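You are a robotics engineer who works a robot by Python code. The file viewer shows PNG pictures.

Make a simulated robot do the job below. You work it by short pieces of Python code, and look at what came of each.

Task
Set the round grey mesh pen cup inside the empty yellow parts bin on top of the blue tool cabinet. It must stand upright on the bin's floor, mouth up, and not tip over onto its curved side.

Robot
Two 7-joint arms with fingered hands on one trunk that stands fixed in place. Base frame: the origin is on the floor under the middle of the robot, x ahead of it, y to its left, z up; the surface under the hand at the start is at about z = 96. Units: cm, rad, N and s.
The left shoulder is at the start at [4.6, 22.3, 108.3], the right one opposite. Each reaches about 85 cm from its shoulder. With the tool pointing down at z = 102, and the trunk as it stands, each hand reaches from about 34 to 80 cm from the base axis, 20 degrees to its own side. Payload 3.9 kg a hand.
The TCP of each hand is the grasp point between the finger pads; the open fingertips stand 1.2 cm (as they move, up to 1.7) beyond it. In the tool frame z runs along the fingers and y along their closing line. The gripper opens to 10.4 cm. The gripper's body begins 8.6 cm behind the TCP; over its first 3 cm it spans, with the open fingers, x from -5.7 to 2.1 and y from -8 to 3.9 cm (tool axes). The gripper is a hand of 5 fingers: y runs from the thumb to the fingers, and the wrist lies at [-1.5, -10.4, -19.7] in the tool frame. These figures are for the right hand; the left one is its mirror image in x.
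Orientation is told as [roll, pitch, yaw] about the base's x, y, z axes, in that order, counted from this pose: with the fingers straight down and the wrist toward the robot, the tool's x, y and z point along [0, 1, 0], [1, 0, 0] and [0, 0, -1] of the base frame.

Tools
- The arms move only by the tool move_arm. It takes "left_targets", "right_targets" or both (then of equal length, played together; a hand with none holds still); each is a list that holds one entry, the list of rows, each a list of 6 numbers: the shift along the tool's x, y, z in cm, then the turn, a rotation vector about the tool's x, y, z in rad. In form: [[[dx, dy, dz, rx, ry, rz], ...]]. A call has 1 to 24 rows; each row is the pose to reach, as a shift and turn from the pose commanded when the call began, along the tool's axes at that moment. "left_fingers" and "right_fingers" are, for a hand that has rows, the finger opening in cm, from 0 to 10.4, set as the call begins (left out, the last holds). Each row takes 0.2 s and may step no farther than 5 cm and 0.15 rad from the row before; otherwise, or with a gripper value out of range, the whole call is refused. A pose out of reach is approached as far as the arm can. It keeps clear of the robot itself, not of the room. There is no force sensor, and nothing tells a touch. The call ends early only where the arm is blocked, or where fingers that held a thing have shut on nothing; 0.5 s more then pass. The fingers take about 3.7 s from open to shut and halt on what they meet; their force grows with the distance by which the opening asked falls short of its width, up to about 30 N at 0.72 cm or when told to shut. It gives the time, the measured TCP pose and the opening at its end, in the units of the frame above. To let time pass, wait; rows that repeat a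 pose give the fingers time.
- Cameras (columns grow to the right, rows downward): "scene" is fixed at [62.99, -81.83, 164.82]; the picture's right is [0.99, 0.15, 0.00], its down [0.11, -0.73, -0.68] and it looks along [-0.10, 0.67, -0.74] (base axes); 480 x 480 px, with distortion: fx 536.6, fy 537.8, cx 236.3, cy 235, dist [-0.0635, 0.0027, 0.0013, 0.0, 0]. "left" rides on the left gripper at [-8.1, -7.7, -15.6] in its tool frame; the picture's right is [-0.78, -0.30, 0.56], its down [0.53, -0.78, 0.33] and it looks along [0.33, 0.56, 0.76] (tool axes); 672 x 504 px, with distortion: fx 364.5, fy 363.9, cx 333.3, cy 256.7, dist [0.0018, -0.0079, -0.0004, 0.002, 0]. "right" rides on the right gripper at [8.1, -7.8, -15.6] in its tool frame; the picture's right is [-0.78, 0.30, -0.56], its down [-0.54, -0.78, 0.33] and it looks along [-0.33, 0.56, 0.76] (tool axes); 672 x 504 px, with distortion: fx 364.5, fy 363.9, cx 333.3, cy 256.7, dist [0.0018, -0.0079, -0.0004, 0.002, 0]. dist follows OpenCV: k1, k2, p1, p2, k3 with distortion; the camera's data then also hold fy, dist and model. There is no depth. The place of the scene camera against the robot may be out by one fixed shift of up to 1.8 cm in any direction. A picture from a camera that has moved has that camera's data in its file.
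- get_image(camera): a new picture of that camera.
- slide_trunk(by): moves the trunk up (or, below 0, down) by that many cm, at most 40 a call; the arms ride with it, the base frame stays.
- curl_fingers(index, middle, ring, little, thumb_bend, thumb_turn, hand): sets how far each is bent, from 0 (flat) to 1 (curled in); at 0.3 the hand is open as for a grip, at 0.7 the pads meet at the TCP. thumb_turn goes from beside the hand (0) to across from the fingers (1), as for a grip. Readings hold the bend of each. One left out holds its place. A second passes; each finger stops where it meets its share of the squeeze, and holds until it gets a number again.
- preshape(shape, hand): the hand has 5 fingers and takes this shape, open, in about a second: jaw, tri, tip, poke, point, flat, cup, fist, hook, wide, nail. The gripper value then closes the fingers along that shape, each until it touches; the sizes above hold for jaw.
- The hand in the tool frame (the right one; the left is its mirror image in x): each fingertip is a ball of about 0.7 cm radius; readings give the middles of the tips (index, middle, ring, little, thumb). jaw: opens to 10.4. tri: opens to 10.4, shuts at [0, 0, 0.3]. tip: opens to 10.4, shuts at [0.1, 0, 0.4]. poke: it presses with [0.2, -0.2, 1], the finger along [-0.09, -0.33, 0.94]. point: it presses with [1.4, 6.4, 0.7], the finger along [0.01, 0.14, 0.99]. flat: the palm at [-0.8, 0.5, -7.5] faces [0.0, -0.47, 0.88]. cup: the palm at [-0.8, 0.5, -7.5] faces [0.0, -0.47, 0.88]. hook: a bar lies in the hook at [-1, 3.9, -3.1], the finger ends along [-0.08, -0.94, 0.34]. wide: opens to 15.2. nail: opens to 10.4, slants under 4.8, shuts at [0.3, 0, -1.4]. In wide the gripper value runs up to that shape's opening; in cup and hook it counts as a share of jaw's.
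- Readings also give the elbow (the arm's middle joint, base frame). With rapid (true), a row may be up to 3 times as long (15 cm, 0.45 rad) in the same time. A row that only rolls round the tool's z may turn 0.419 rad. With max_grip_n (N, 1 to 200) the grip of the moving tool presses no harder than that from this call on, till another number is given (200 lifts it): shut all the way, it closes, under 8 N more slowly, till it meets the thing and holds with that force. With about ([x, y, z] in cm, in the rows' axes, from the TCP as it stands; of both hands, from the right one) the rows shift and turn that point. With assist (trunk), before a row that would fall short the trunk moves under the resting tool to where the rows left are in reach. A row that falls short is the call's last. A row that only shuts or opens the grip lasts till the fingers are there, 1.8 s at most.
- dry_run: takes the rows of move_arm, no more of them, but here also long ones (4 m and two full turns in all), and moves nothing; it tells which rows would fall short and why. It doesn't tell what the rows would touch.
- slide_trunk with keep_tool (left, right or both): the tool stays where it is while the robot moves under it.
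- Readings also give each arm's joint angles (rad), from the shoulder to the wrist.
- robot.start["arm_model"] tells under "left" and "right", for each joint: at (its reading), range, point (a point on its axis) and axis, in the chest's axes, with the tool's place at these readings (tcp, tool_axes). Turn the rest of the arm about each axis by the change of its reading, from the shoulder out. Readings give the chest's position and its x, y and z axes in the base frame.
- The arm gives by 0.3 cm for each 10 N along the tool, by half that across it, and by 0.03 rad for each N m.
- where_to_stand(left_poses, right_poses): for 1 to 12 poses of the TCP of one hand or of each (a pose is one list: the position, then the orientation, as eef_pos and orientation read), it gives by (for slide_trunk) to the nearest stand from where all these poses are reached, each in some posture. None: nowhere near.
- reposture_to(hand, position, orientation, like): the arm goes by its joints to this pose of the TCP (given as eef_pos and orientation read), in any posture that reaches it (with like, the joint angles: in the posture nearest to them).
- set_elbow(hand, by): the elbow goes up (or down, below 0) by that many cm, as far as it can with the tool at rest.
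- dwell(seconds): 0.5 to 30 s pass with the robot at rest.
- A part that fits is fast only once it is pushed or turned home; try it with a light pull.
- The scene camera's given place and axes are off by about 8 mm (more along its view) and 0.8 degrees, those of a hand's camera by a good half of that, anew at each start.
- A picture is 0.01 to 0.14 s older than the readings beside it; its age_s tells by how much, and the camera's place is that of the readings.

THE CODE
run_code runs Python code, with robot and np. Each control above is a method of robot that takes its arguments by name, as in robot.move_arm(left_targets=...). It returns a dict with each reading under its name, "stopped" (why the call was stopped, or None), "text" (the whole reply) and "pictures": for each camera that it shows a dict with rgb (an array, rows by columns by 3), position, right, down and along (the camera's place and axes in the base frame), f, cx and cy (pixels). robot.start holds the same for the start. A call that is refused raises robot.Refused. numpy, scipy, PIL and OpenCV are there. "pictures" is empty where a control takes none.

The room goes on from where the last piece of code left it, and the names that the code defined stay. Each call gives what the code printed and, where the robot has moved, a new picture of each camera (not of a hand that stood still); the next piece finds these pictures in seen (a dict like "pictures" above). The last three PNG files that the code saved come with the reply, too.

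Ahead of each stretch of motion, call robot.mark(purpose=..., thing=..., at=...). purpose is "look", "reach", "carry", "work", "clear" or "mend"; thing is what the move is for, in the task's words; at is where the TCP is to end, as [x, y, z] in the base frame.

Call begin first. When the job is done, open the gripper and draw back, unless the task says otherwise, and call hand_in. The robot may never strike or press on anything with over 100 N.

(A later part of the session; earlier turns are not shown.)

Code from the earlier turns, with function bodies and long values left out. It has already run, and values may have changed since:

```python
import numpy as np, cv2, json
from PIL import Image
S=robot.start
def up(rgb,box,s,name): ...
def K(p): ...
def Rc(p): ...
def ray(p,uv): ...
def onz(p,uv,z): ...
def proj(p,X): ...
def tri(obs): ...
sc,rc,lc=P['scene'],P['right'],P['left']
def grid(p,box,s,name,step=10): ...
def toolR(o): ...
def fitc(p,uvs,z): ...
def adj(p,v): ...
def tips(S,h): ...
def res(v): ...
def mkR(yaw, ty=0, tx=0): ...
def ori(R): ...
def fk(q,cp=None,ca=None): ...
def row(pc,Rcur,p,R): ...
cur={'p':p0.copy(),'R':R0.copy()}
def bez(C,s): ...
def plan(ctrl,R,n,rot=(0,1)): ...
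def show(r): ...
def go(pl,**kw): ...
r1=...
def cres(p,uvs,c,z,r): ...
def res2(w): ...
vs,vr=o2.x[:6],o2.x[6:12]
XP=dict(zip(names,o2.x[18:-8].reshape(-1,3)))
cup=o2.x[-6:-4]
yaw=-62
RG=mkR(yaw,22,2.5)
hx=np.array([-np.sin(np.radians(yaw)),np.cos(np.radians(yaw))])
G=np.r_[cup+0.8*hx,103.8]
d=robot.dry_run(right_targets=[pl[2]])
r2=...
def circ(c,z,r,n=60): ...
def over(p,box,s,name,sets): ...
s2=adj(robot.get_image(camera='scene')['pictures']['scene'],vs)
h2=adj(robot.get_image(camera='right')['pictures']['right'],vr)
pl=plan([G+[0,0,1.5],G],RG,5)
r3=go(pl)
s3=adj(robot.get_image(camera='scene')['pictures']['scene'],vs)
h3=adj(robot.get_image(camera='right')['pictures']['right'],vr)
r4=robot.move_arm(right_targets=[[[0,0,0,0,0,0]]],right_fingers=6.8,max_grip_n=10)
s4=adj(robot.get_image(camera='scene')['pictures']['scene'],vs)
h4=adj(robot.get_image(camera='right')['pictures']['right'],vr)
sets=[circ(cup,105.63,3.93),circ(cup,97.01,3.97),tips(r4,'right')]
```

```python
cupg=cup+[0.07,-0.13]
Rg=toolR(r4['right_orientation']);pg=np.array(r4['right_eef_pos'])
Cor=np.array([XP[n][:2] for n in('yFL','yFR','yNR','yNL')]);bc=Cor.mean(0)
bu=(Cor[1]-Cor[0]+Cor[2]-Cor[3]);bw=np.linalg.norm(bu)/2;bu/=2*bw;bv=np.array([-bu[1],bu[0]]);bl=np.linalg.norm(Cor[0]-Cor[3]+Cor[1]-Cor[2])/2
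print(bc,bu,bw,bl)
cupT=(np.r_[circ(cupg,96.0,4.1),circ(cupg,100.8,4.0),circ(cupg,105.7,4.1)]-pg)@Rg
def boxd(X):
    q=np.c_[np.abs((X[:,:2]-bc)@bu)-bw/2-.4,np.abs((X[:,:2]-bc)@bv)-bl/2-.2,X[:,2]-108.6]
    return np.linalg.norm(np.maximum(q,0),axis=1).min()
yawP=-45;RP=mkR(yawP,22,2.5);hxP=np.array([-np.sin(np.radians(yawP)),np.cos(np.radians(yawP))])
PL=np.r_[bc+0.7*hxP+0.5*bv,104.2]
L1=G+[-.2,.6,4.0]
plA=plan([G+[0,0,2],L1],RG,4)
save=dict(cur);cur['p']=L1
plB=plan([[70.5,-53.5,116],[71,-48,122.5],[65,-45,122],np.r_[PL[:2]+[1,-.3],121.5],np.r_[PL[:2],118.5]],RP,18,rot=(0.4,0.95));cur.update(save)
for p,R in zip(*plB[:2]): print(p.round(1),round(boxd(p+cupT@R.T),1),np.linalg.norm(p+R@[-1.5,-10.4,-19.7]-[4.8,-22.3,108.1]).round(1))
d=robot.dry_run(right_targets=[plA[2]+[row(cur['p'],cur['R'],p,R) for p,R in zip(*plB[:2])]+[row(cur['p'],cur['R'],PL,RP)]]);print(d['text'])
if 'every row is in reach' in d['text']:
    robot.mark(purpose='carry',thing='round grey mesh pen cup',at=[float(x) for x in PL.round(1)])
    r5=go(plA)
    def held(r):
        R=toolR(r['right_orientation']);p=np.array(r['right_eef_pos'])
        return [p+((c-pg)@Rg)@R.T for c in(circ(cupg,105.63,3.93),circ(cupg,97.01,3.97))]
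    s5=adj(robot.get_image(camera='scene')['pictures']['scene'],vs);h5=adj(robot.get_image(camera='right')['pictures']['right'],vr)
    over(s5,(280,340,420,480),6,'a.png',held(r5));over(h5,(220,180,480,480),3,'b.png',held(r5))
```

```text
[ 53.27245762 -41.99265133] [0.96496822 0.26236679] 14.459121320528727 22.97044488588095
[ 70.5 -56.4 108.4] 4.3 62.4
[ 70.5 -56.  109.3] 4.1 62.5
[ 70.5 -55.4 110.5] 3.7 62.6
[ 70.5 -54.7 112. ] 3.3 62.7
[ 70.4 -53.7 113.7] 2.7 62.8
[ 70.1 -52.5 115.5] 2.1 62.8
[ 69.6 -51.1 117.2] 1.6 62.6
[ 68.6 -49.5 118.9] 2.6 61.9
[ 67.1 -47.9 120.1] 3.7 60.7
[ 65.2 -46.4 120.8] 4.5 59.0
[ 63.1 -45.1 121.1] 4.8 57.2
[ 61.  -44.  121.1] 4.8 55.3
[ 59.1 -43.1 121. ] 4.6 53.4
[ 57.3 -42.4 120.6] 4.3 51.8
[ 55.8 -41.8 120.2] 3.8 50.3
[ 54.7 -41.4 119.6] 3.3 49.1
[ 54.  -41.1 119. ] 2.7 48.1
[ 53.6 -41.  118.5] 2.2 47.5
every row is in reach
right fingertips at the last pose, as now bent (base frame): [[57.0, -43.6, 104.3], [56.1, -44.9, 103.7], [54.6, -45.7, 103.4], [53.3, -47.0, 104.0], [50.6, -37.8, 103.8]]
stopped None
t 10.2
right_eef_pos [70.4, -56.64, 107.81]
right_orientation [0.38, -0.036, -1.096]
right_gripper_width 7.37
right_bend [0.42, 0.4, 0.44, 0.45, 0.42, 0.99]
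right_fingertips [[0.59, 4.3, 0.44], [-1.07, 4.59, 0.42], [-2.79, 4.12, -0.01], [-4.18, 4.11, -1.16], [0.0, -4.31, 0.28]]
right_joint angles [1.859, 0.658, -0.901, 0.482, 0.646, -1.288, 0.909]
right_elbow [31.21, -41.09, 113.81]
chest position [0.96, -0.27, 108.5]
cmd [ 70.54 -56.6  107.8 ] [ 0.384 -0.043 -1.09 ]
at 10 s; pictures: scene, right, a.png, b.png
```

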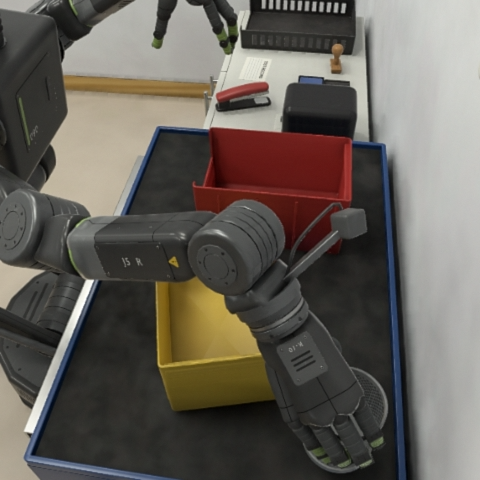

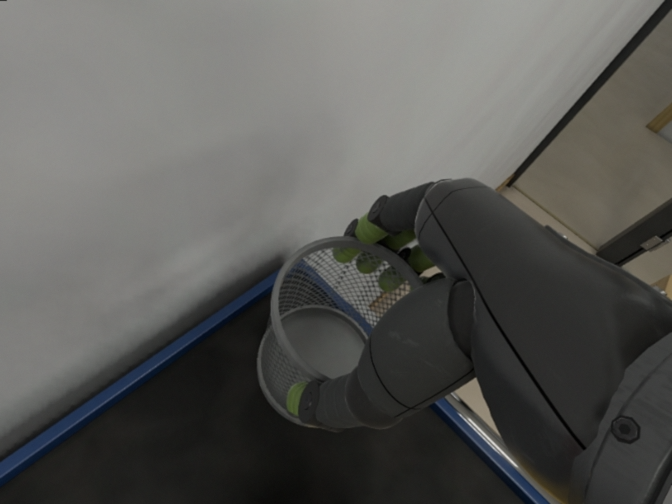

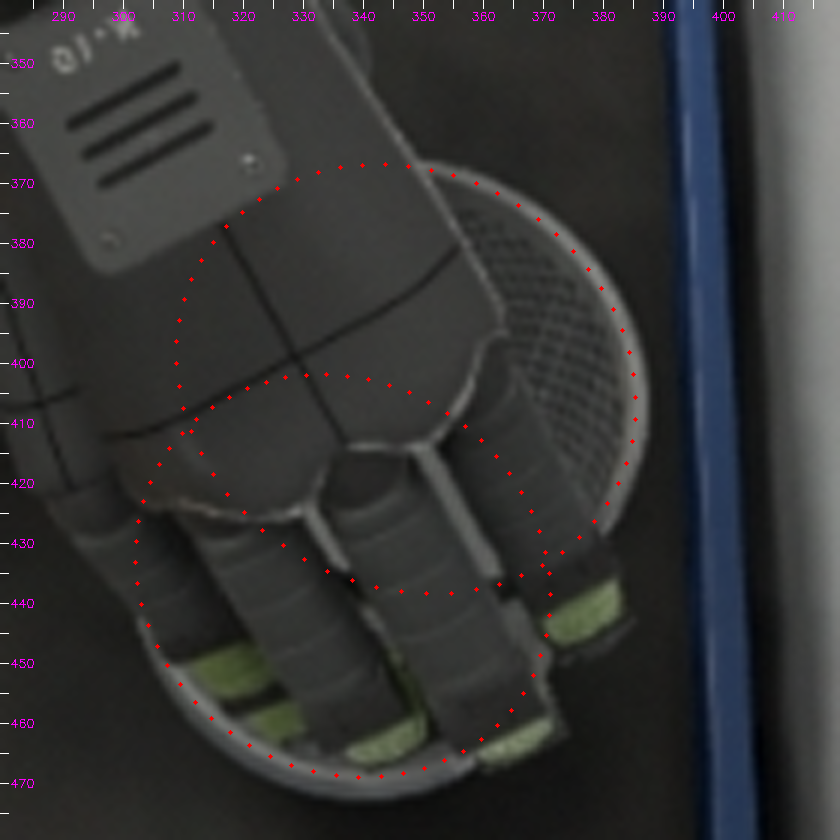

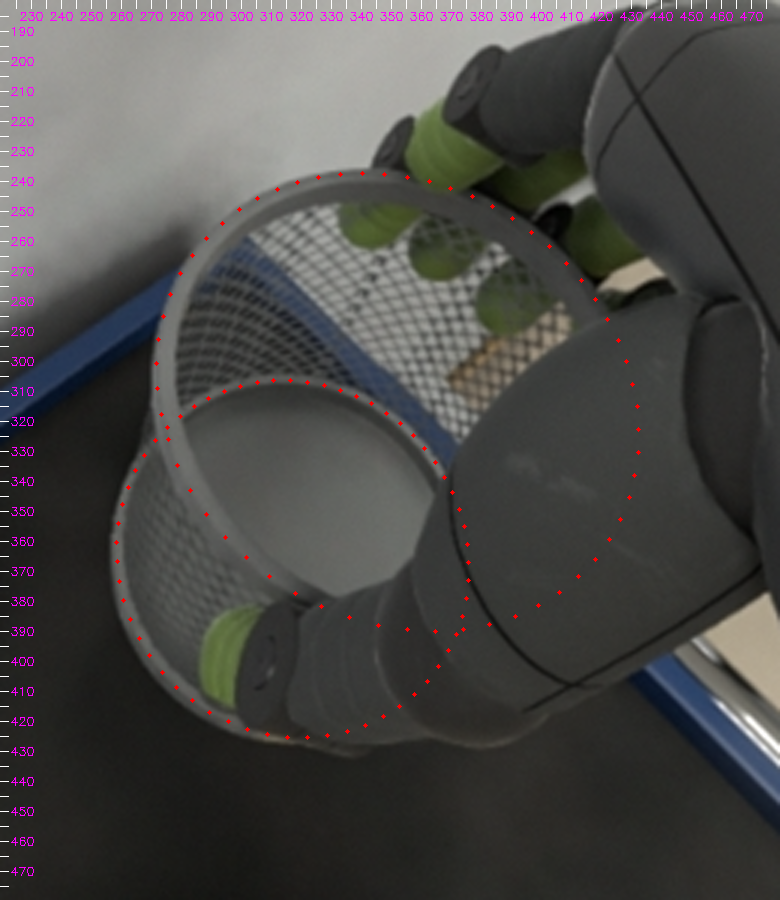

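```python
plB=plan([[70.7,-52.5,114.5],[72,-45,122.5],[65,-43,122.5],np.r_[PL[:2]+[1,-.1],121.5],np.r_[PL[:2],118.5]],RP,18,rot=(0.4,0.95))
cl=[boxd(p+cupT@R.T) for p,R in zip(*plB[:2])];ds=[np.linalg.norm(p+R@[-1.5,-10.4,-19.7]-[4.8,-22.3,108.1]) for p,R in zip(*plB[:2])]
print(np.round(cl,1),np.round(ds,1))
d=robot.dry_run(right_targets=[plB[2]]);print(d['text'])
if 'every row is in reach' in d['text'] and min(cl)>1.9:
    r6=go(plB)
    s6=adj(robot.get_image(camera='scene')['pictures']['scene'],vs);h6=adj(robot.get_image(camera='right')['pictures']['right'],vr)
    rect=np.vstack([np.c_[np.linspace(Cor[i],Cor[(i+1)%4],15),np.full(15,108.46)] for i in range(4)])
    over(s6,(100,160,340,430),4,'a.png',held(r6)+[rect]);over(h6,(0,0,672,504),2,'b.png',held(r6)+[rect])
```

```text
[4.2 3.9 3.5 3.  2.6 2.2 1.8 2.4 3.4 4.3 4.8 4.9 4.8 4.4 3.9 3.3 2.7 2.2] [62.3 62.4 62.4 62.4 62.5 62.4 62.2 61.6 60.5 59.  57.2 55.3 53.5 51.8
 50.3 49.1 48.1 47.5]
every row is in reach
right fingertips at the last pose, as now bent (base frame): [[57.1, -43.5, 118.6], [56.2, -44.9, 118.0], [54.6, -45.7, 117.7], [53.3, -46.9, 118.3], [50.6, -37.8, 118.1]]
at 10 s; pictures: scene
```

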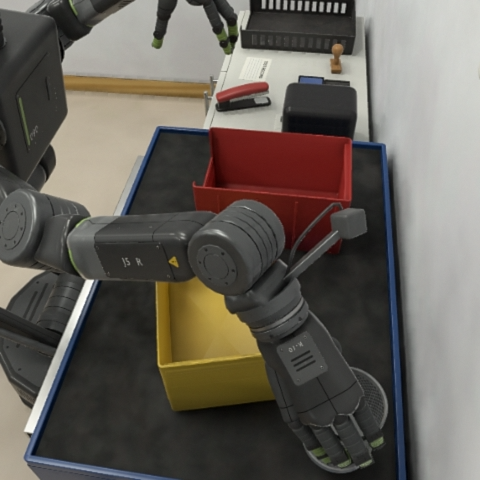

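```python
plB=plan([[70.7,-52.5,114.5],[73,-44.5,123],[65.5,-43,123],np.r_[PL[:2]+[1,-.1],121.5],np.r_[PL[:2],118.5]],RP,18,rot=(0.4,0.95))
cl=[boxd(p+cupT@R.T) for p,R in zip(*plB[:2])];ds=[np.linalg.norm(p+R@[-1.5,-10.4,-19.7]-[4.8,-22.3,108.1]) for p,R in zip(*plB[:2])]
print(np.round(cl,1),np.round(ds,1))
d=robot.dry_run(right_targets=[plB[2]]);print(d['text'])
if 'every row is in reach' in d['text'] and min(cl)>1.9:
    r6=go(plB)
    s6=adj(robot.get_image(camera='scene')['pictures']['scene'],vs);h6=adj(robot.get_image(camera='right')['pictures']['right'],vr)
    rect=np.vstack([np.c_[np.linspace(Cor[i],Cor[(i+1)%4],15),np.full(15,108.46)] for i in range(4)])
    over(s6,(100,160,340,430),4,'a.png',held(r6)+[rect]);over(h6,(0,0,672,504),2,'b.png',held(r6)+[rect])
```

```text
[4.2 3.9 3.5 3.1 2.7 2.4 2.2 2.9 3.8 4.7 5.1 5.2 4.9 4.5 4.  3.4 2.7 2.2] [62.3 62.4 62.4 62.5 62.6 62.6 62.5 62.  61.  59.4 57.5 55.5 53.6 51.9
 50.4 49.1 48.1 47.5]
every row is in reach
right fingertips at the last pose, as now bent (base frame): [[57.1, -43.5, 118.6], [56.2, -44.9, 118.0], [54.6, -45.7, 117.7], [53.3, -46.9, 118.3], [50.6, -37.8, 118.1]]
stopped None
t 14.2
right_eef_pos [53.42, -40.94, 118.58]
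right_orientation [0.384, -0.043, -0.796]
right_gripper_width 7.36
right_bend [0.42, 0.4, 0.44, 0.45, 0.42, 0.99]
right_fingertips [[0.59, 4.3, 0.44], [-1.07, 4.59, 0.42], [-2.79, 4.12, -0.01], [-4.18, 4.11, -1.16], [0.0, -4.31, 0.28]]
right_joint angles [1.847, 1.004, -0.815, 1.58, 1.023, -1.894, 1.178]
right_elbow [23.13, -49.25, 112.57]
chest position [0.76, -0.24, 108.9]
cmd [ 53.64 -41.02 118.5 ] [ 0.384 -0.043 -0.794]
at 14 s; pictures: scene, right, a.png, b.png
```

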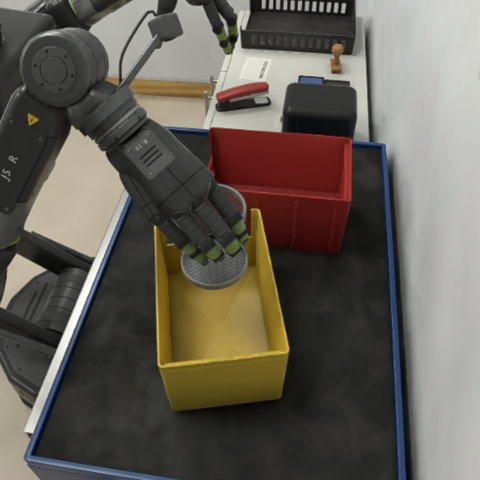

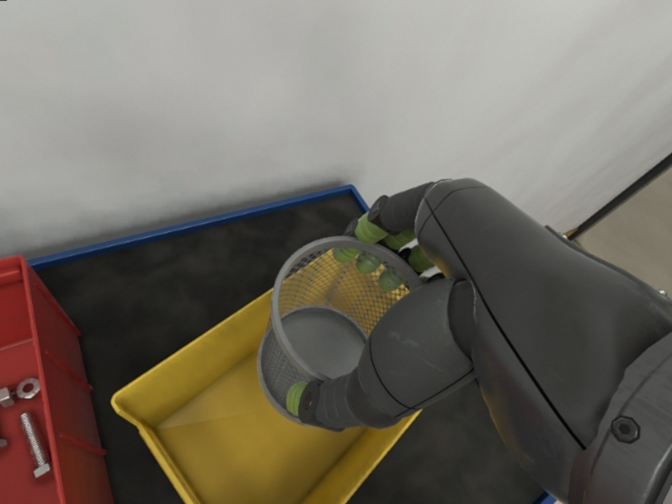

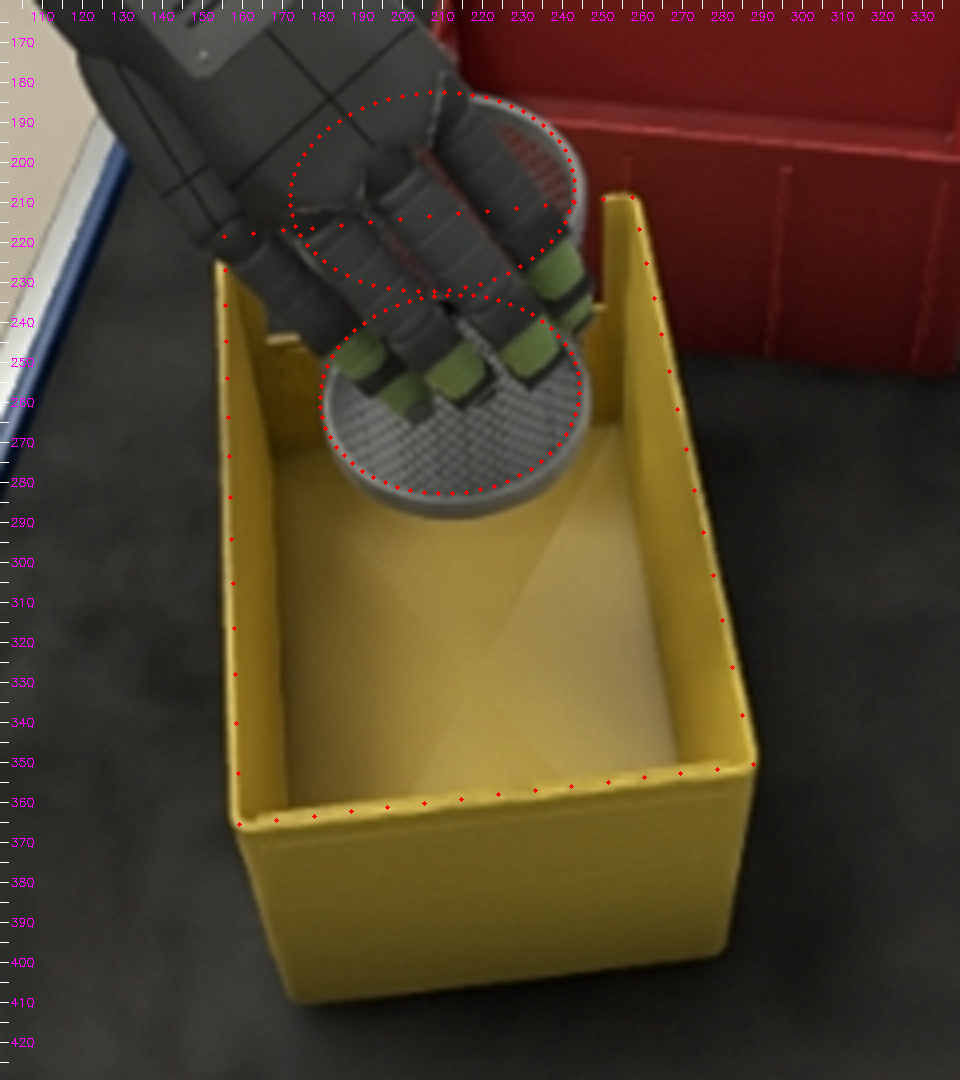

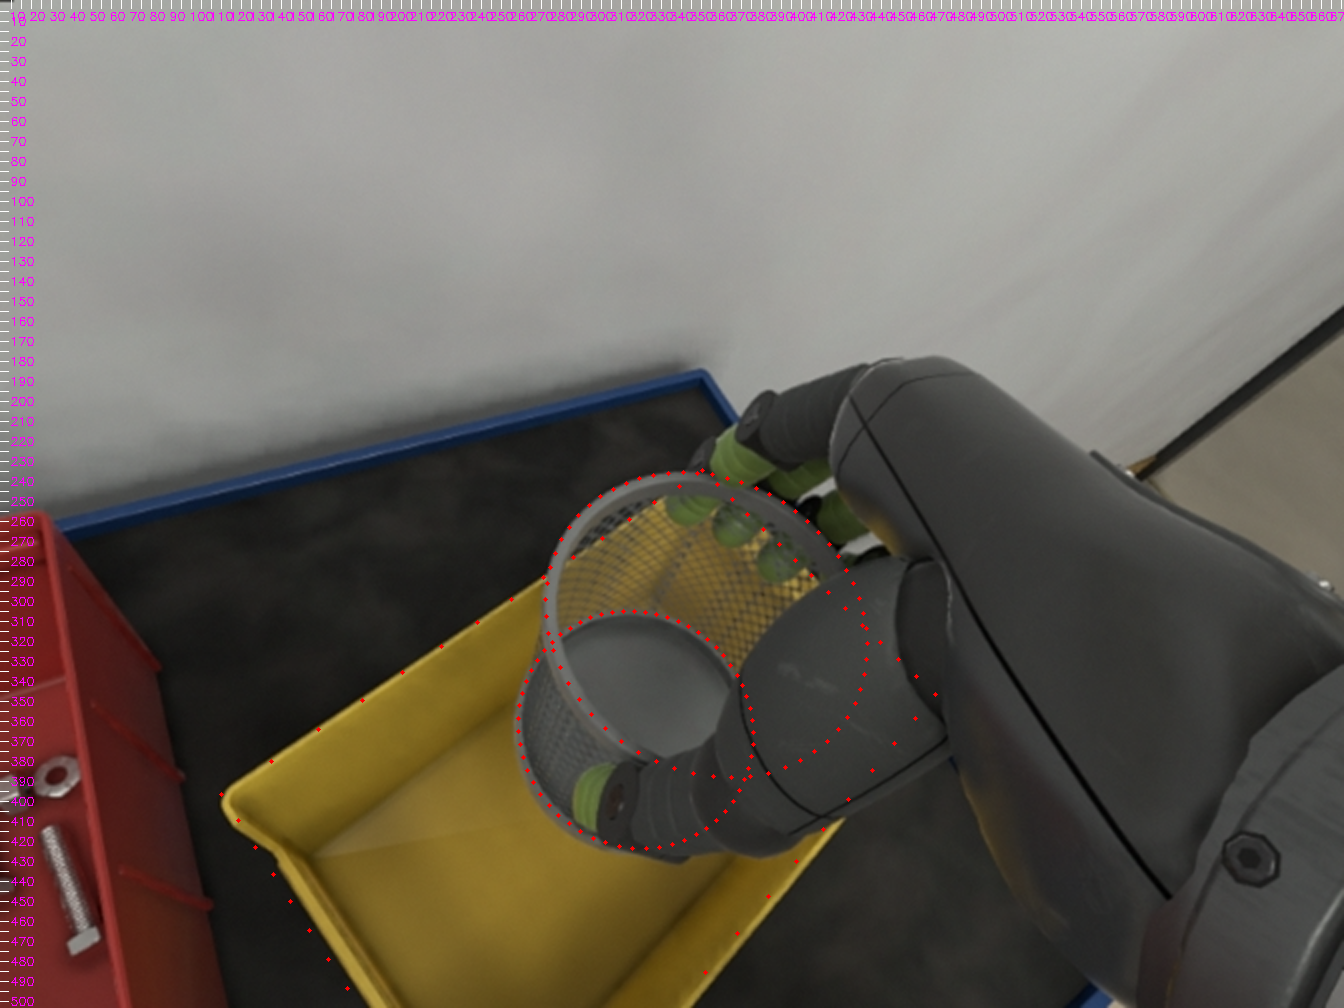

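```python
R6=toolR(r6['right_orientation']);p6=np.array(r6['right_eef_pos'])
for u in[(182,249),(165,236),(150,222),(137,204),(125,185),(118,165)]:
    o_,d_=ray(s6,u);ot=R6.T@(o_-p6);dt=R6.T@d_;X=ot+dt*(-5.7-ot[0])/dt[0];W=p6+R6@X
    W2=onz(s6,u,p6[2]+4.5)
    print(u,X.round(1),'across',((W[:2]-bc)@bu).round(1),'h',(W[2]-p6[2]).round(1),' at wall-top height:',((W2[:2]-bc)@bu).round(1))
To=p6+np.array(S['right_fingertips'])@R6.T
print('open tips across',((To[:,:2]-bc)@bu).round(1),'along',((To[:,:2]-bc)@bv).round(1))
c=held(r6)[1].mean(0);print('cup',(c[:2]-bc)@bu,(c[:2]-bc)@bv)
print('floor corner',tri([(s6,(255.5,265)),(h6,(156.5,428)),(adj(rc,vr),(149,144))]))
```

```text
(182, 249) [  -5.7 -643.4  801.3] across -39.9 h -772.1  at wall-top height: -3.1
(165, 236) [ -5.7 -13.9  13. ] across -6.4 h -14.7  at wall-top height: -4.7
(150, 222) [-5.7 -0.6 -5.5] across -6.4 h 2.9  at wall-top height: -6.2
(137, 204) [ -5.7 -35.3  25.3] across -12.6 h -27.1  at wall-top height: -7.5
(125, 185) [  -5.7  352.2 -332. ] across 52.3 h 320.6  at wall-top height: -8.8
(118, 165) [ -5.7  66.3 -70.7] across 3.6 h 66.2  at wall-top height: -9.7
open tips across [ 3.9  2.5  1.1 -0.9 -2.4] along [-3.8 -4.6 -5.5 -6.3  6.1]
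cup -0.0848123947543342 0.5514461583489649
floor corner (array([ 56.9 , -29.88,  96.75]), [0.23, 0.2, 0.06])
at 14 s; pictures: none, as the robot has not moved
```

```python
PL2=np.r_[PL[:2]+0.7*bu,104.05]
robot.mark(purpose='carry',thing='round grey mesh pen cup',at=[float(x) for x in PL2.round(1)])
zs=[117.7,116.2,114.2,112,109.9,108.1,106.7,105.7,105.0,104.55,104.25,104.05]
a=[.2,.5,.8,1]+[1]*8
ps=np.array([np.r_[cur['p'][:2]*(1-k)+PL2[:2]*k,z] for k,z in zip(a,zs)])
plC=(ps,np.array([RP]*len(ps)),[row(cur['p'],cur['R'],p,RP) for p in ps])
d=robot.dry_run(right_targets=[plC[2]]);print(d['text'])
if 'every row is in reach' in d['text']:
    r7=go(plC)
    s7=adj(robot.get_image(camera='scene')['pictures']['scene'],vs);h7=adj(robot.get_image(camera='right')['pictures']['right'],vr)
    over(s7,(100,160,340,430),4,'a.png',held(r7)+[rect]);over(h7,(220,180,480,480),3,'b.png',held(r7))
    over(h6,(220,180,480,480),3,'c.png',held(r6))
```

```text
every row is in reach
right fingertips at the last pose, as now bent (base frame): [[57.7, -43.4, 104.1], [56.8, -44.7, 103.5], [55.2, -45.6, 103.2], [54.0, -46.8, 103.8], [51.3, -37.7, 103.6]]
stopped None
t 16.9
right_eef_pos [54.14, -40.73, 104.18]
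right_orientation [0.384, -0.043, -0.796]
right_gripper_width 7.36
right_bend [0.42, 0.4, 0.44, 0.45, 0.42, 0.99]
right_fingertips [[0.59, 4.3, 0.44], [-1.07, 4.59, 0.42], [-2.79, 4.12, -0.01], [-4.18, 4.11, -1.16], [0.0, -4.31, 0.28]]
right_joint angles [1.48, 1.216, -0.855, 1.852, 1.021, -1.581, 1.375]
right_elbow [17.51, -52.67, 106.63]
chest position [0.82, -0.18, 108.7]
cmd [ 54.31 -40.83 104.05] [ 0.384 -0.043 -0.794]
at 17 s; pictures: scene, right, a.png, b.png, c.png
```

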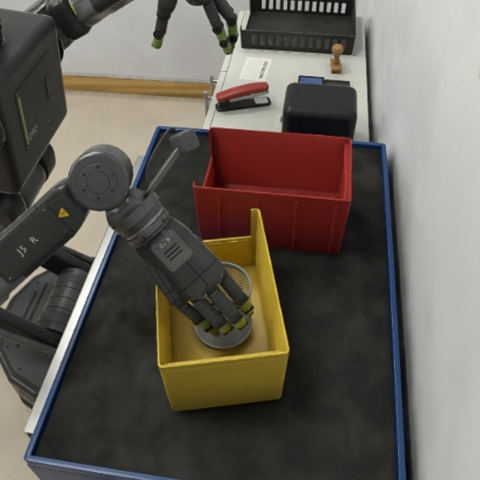

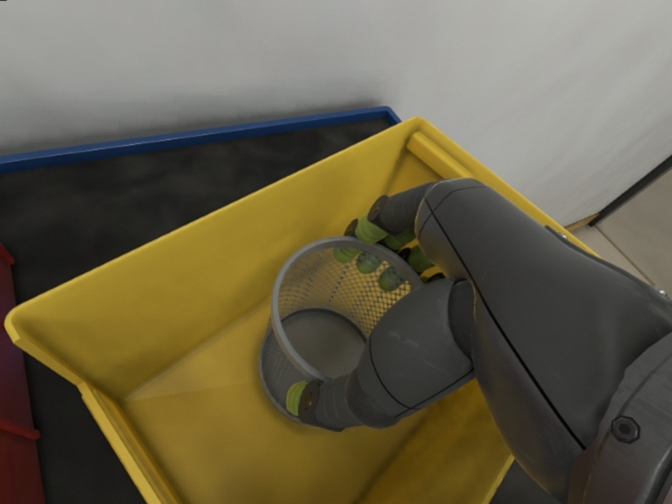

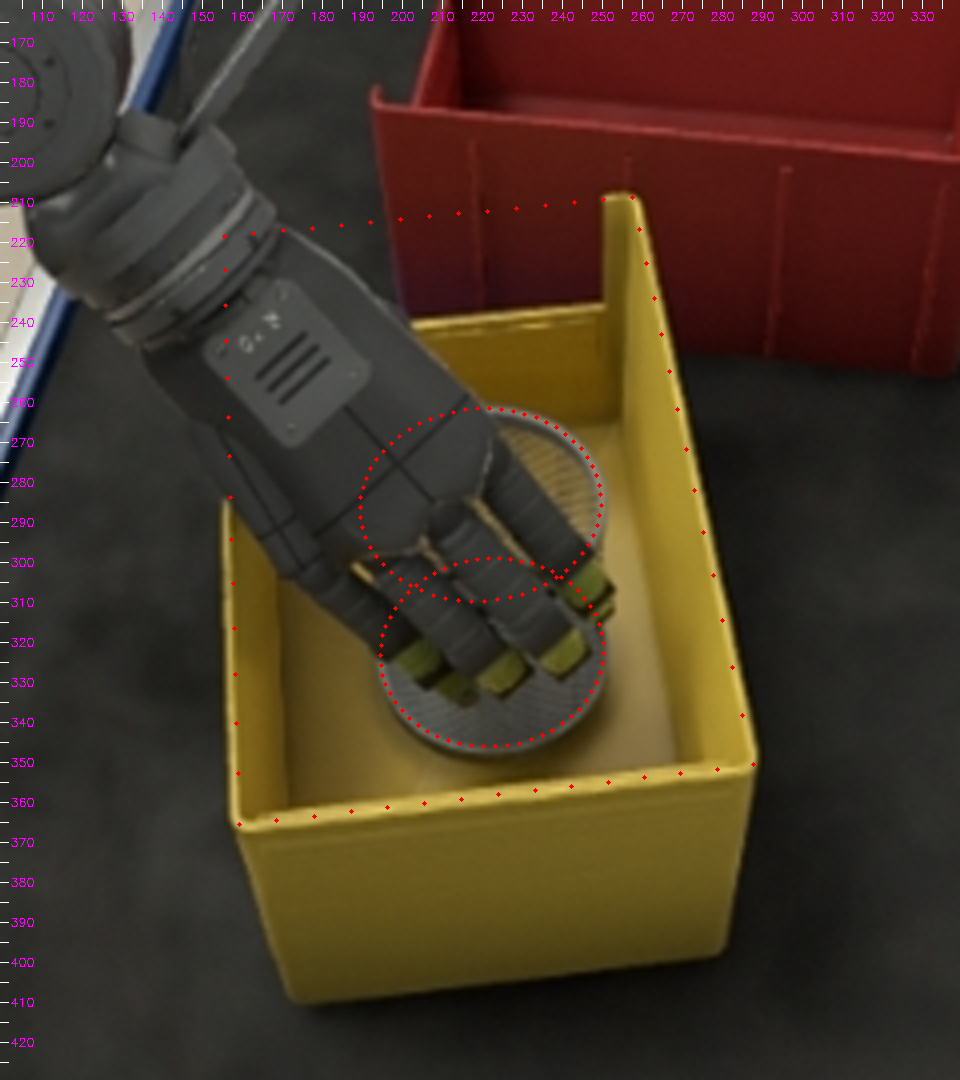

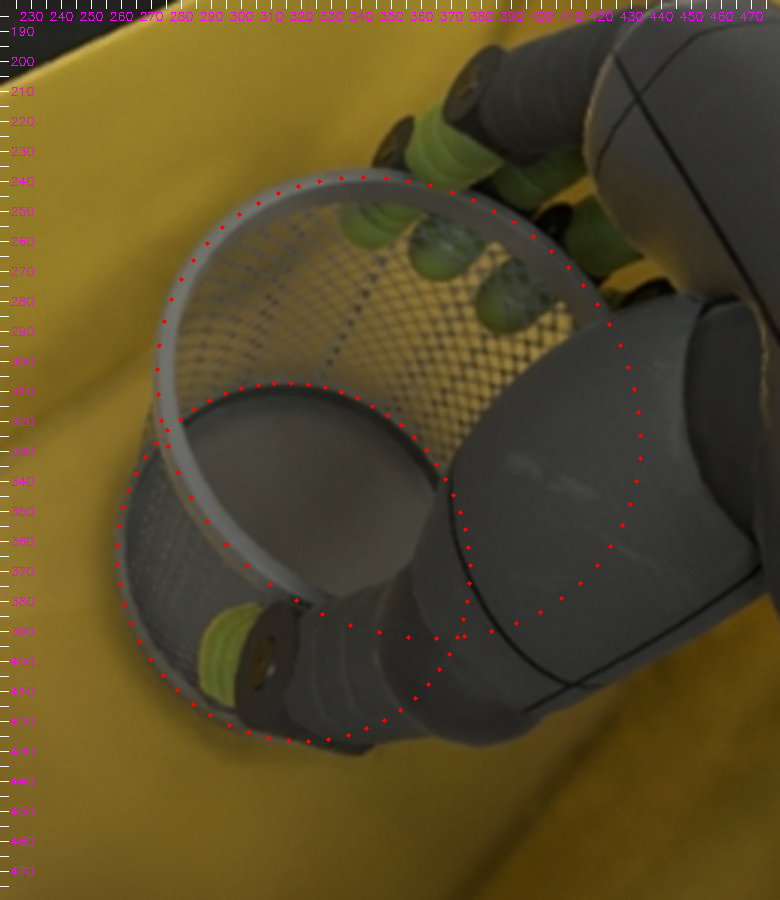

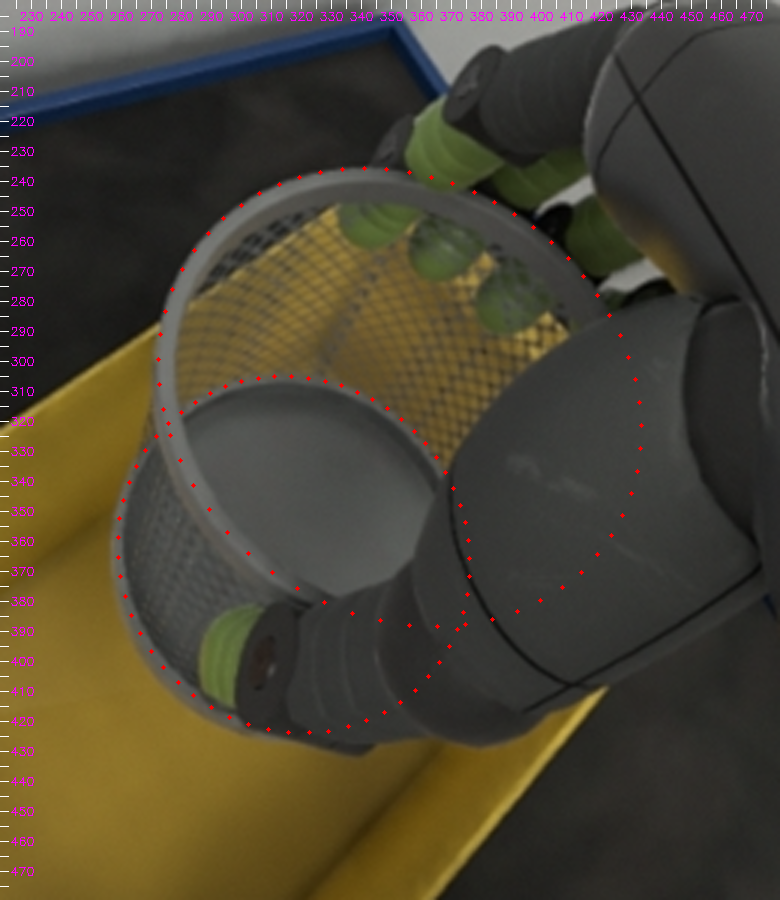

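```python
END=np.array([47.0,-42.5,120.0])
robot.mark(purpose='clear',thing='round grey mesh pen cup',at=[float(x) for x in END])
r8=robot.move_arm(right_targets=[[[0,0,0,0,0,0]]],right_fingers=10.4);show(r8)
s8=adj(robot.get_image(camera='scene')['pictures']['scene'],vs);h8=adj(robot.get_image(camera='right')['pictures']['right'],vr)
over(s8,(140,220,300,400),5,'a.png',held(r7)+[rect]);over(h8,(220,180,480,480),3,'b.png',held(r7))
```

```text
stopped None
t 18.4
right_eef_pos [54.14, -40.72, 104.18]
right_orientation [0.385, -0.043, -0.796]
right_gripper_width 9.89
right_bend [0.31, 0.3, 0.3, 0.31, 0.33, 0.98]
right_fingertips [[0.66, 5.74, 0.27], [-1.07, 5.92, 0.38], [-2.79, 5.99, 0.06], [-4.37, 5.76, -1.82], [0.02, -5.88, 0.12]]
right_joint angles [1.48, 1.216, -0.855, 1.85, 1.021, -1.581, 1.374]
right_elbow [17.51, -52.67, 106.63]
chest position [0.81, -0.18, 108.7]
at 18 s; pictures: scene, right, a.png, b.png
```

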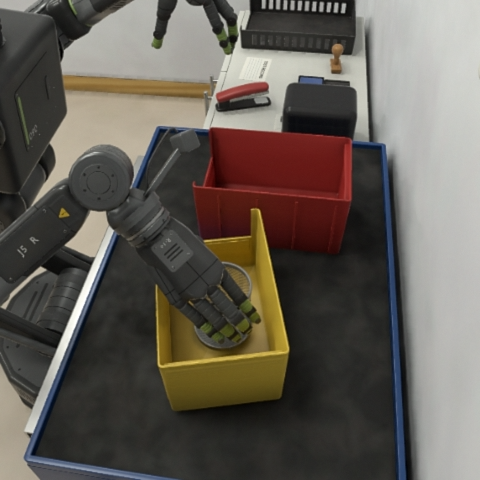

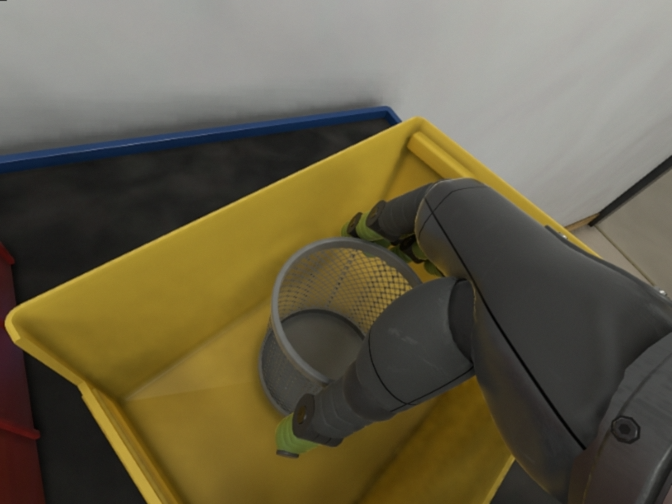

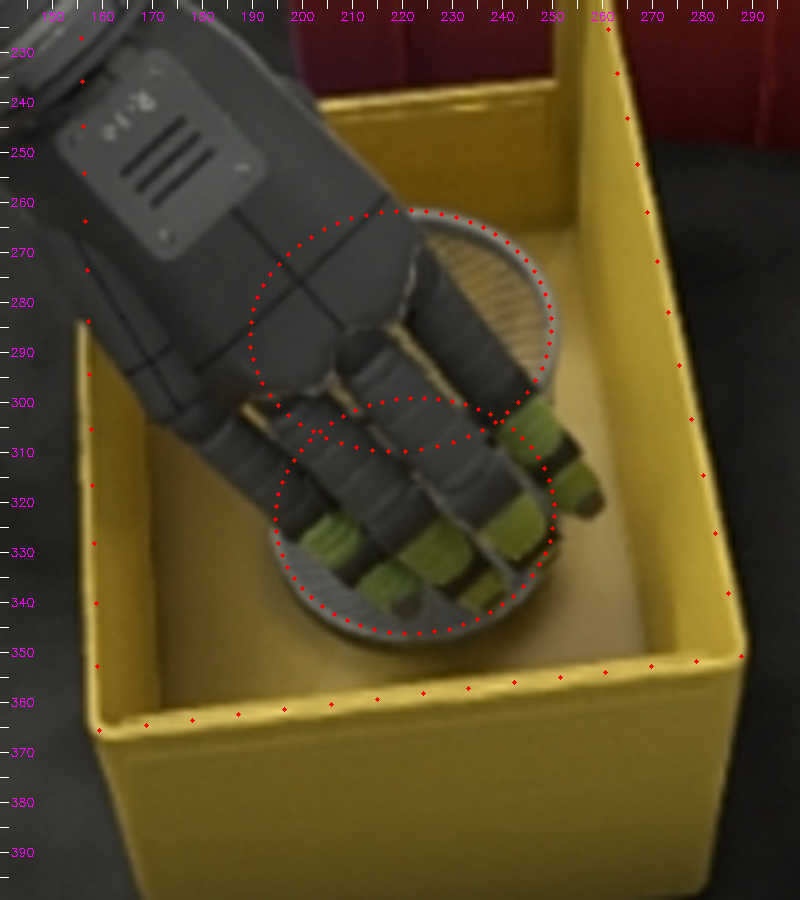

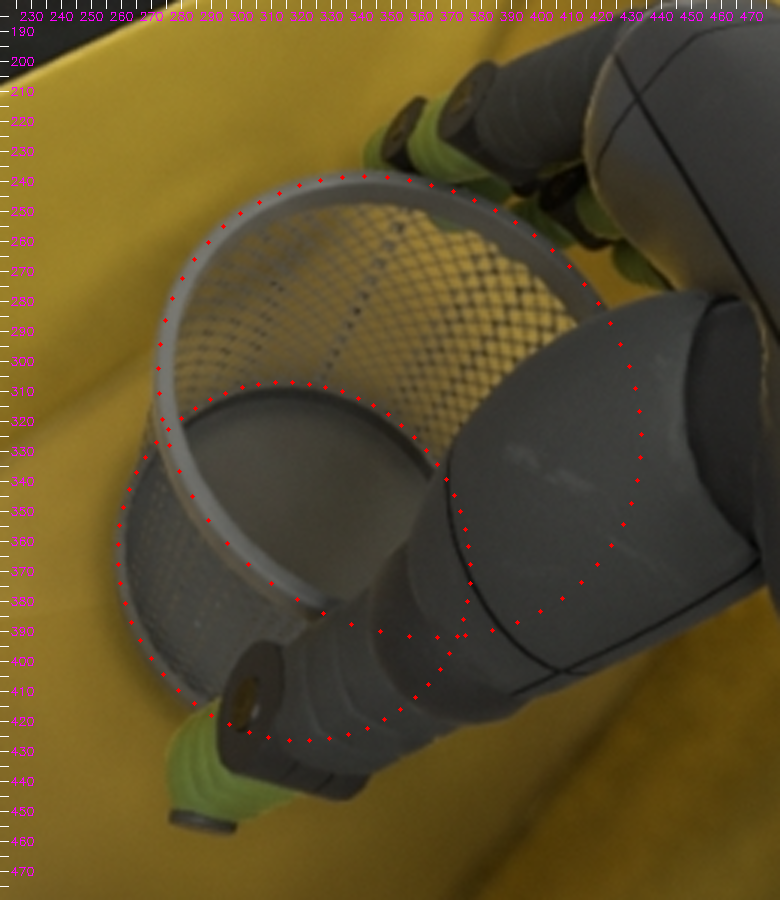

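```python
plD=plan([PL2+[0,0,7],PL2+[0,0,12],PL2+[-1,0,15],END],RP,11)
print(plD[0].round(1))
d=robot.dry_run(right_targets=[plD[2]]);print(d['text'])
if 'every row is in reach' in d['text']:
    r9=go(plD)
    s9=adj(robot.get_image(camera='scene')['pictures']['scene'],vs);h9=adj(robot.get_image(camera='right')['pictures']['right'],vr)
    cf=held(r7)[0].mean(0)[:2];sets=[circ(cf,105.63+.35,3.93),circ(cf,97.01+.35,3.97),rect]
    over(s9,(140,200,300,420),5,'a.png',sets);over(h9,(0,100,480,504),2,'b.png',sets)
```

```text
[[ 54.3 -40.8 104.8]
 [ 54.3 -40.8 106.2]
 [ 54.3 -40.8 108. ]
 [ 54.2 -40.8 110.3]
 [ 54.  -40.9 112.8]
 [ 53.5 -40.9 115.3]
 [ 52.4 -41.2 117.5]
 [ 50.7 -41.6 118.9]
 [ 49.  -42.  119.6]
 [ 47.7 -42.3 119.9]
 [ 47.  -42.5 120. ]]
every row is in reach
right fingertips at the last pose, as now bent (base frame): [[51.4, -46.1, 120.2], [50.4, -47.3, 119.5], [49.3, -48.5, 119.2], [47.5, -49.8, 120.5], [42.9, -38.2, 119.6]]
stopped None
t 21.1
right_eef_pos [46.83, -42.4, 120.09]
right_orientation [0.384, -0.043, -0.795]
right_gripper_width 9.88
right_bend [0.3, 0.3, 0.3, 0.3, 0.33, 0.98]
right_fingertips [[0.66, 5.74, 0.27], [-1.07, 5.92, 0.38], [-2.79, 5.99, 0.06], [-4.37, 5.76, -1.82], [0.02, -5.88, 0.12]]
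right_joint angles [1.99, 1.164, -0.899, 1.716, 1.192, -1.946, 1.22]
right_elbow [18.17, -51.69, 113.74]
chest position [0.77, -0.18, 108.74]
cmd [ 47.  -42.5 120. ] [ 0.384 -0.043 -0.794]
at 21 s; pictures: scene, right, a.png, b.png
```

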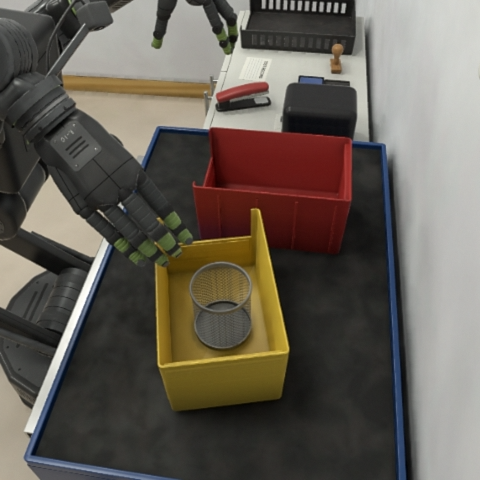

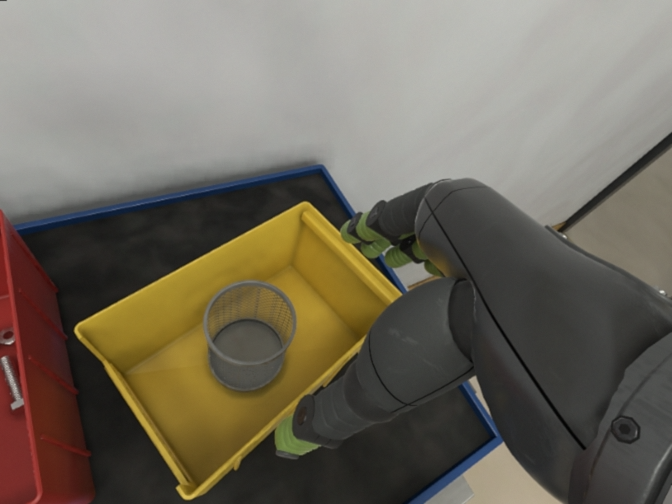

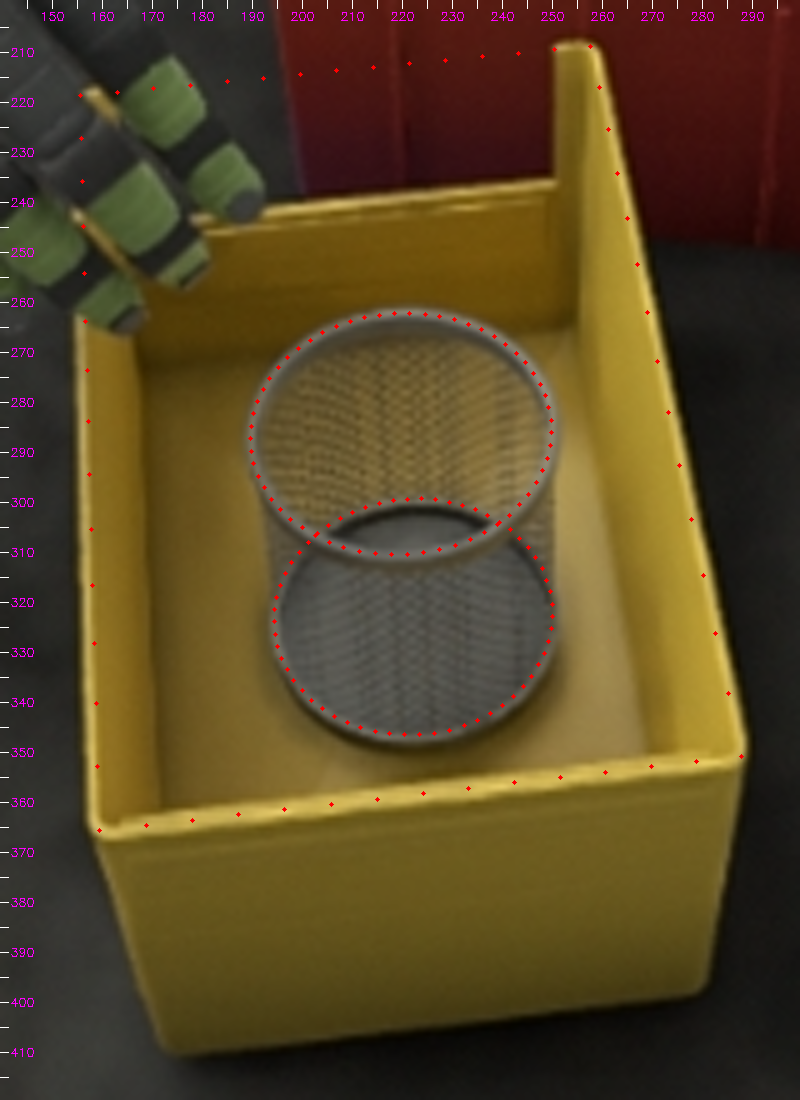

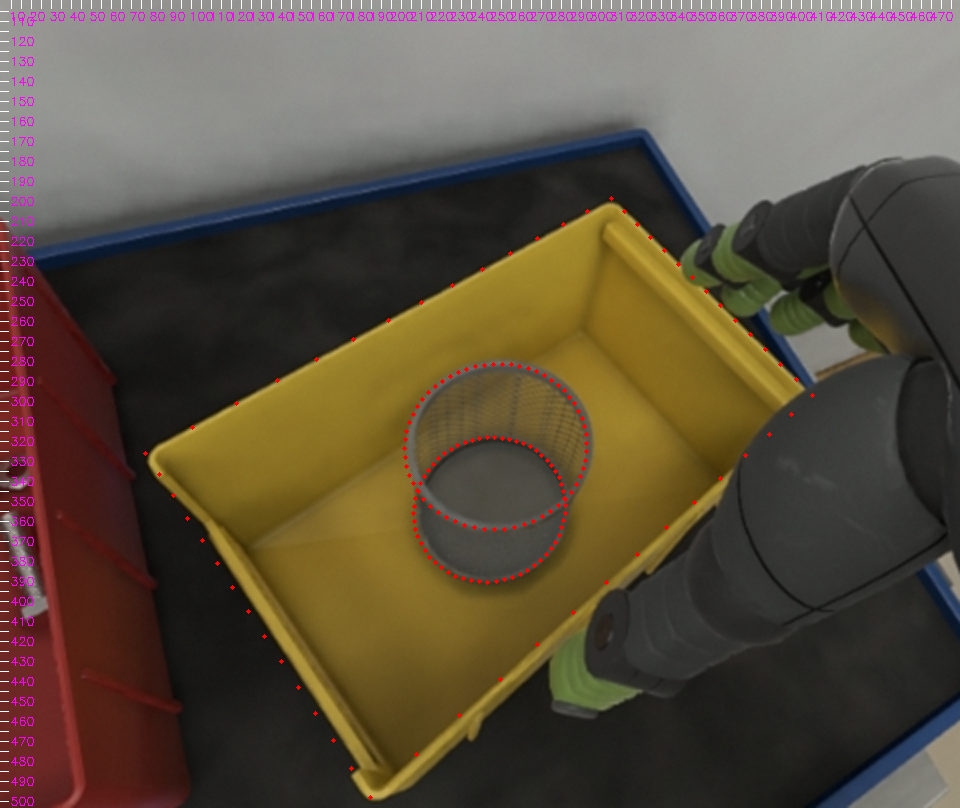

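Request:
hand_in()

```text
Handed in.
```

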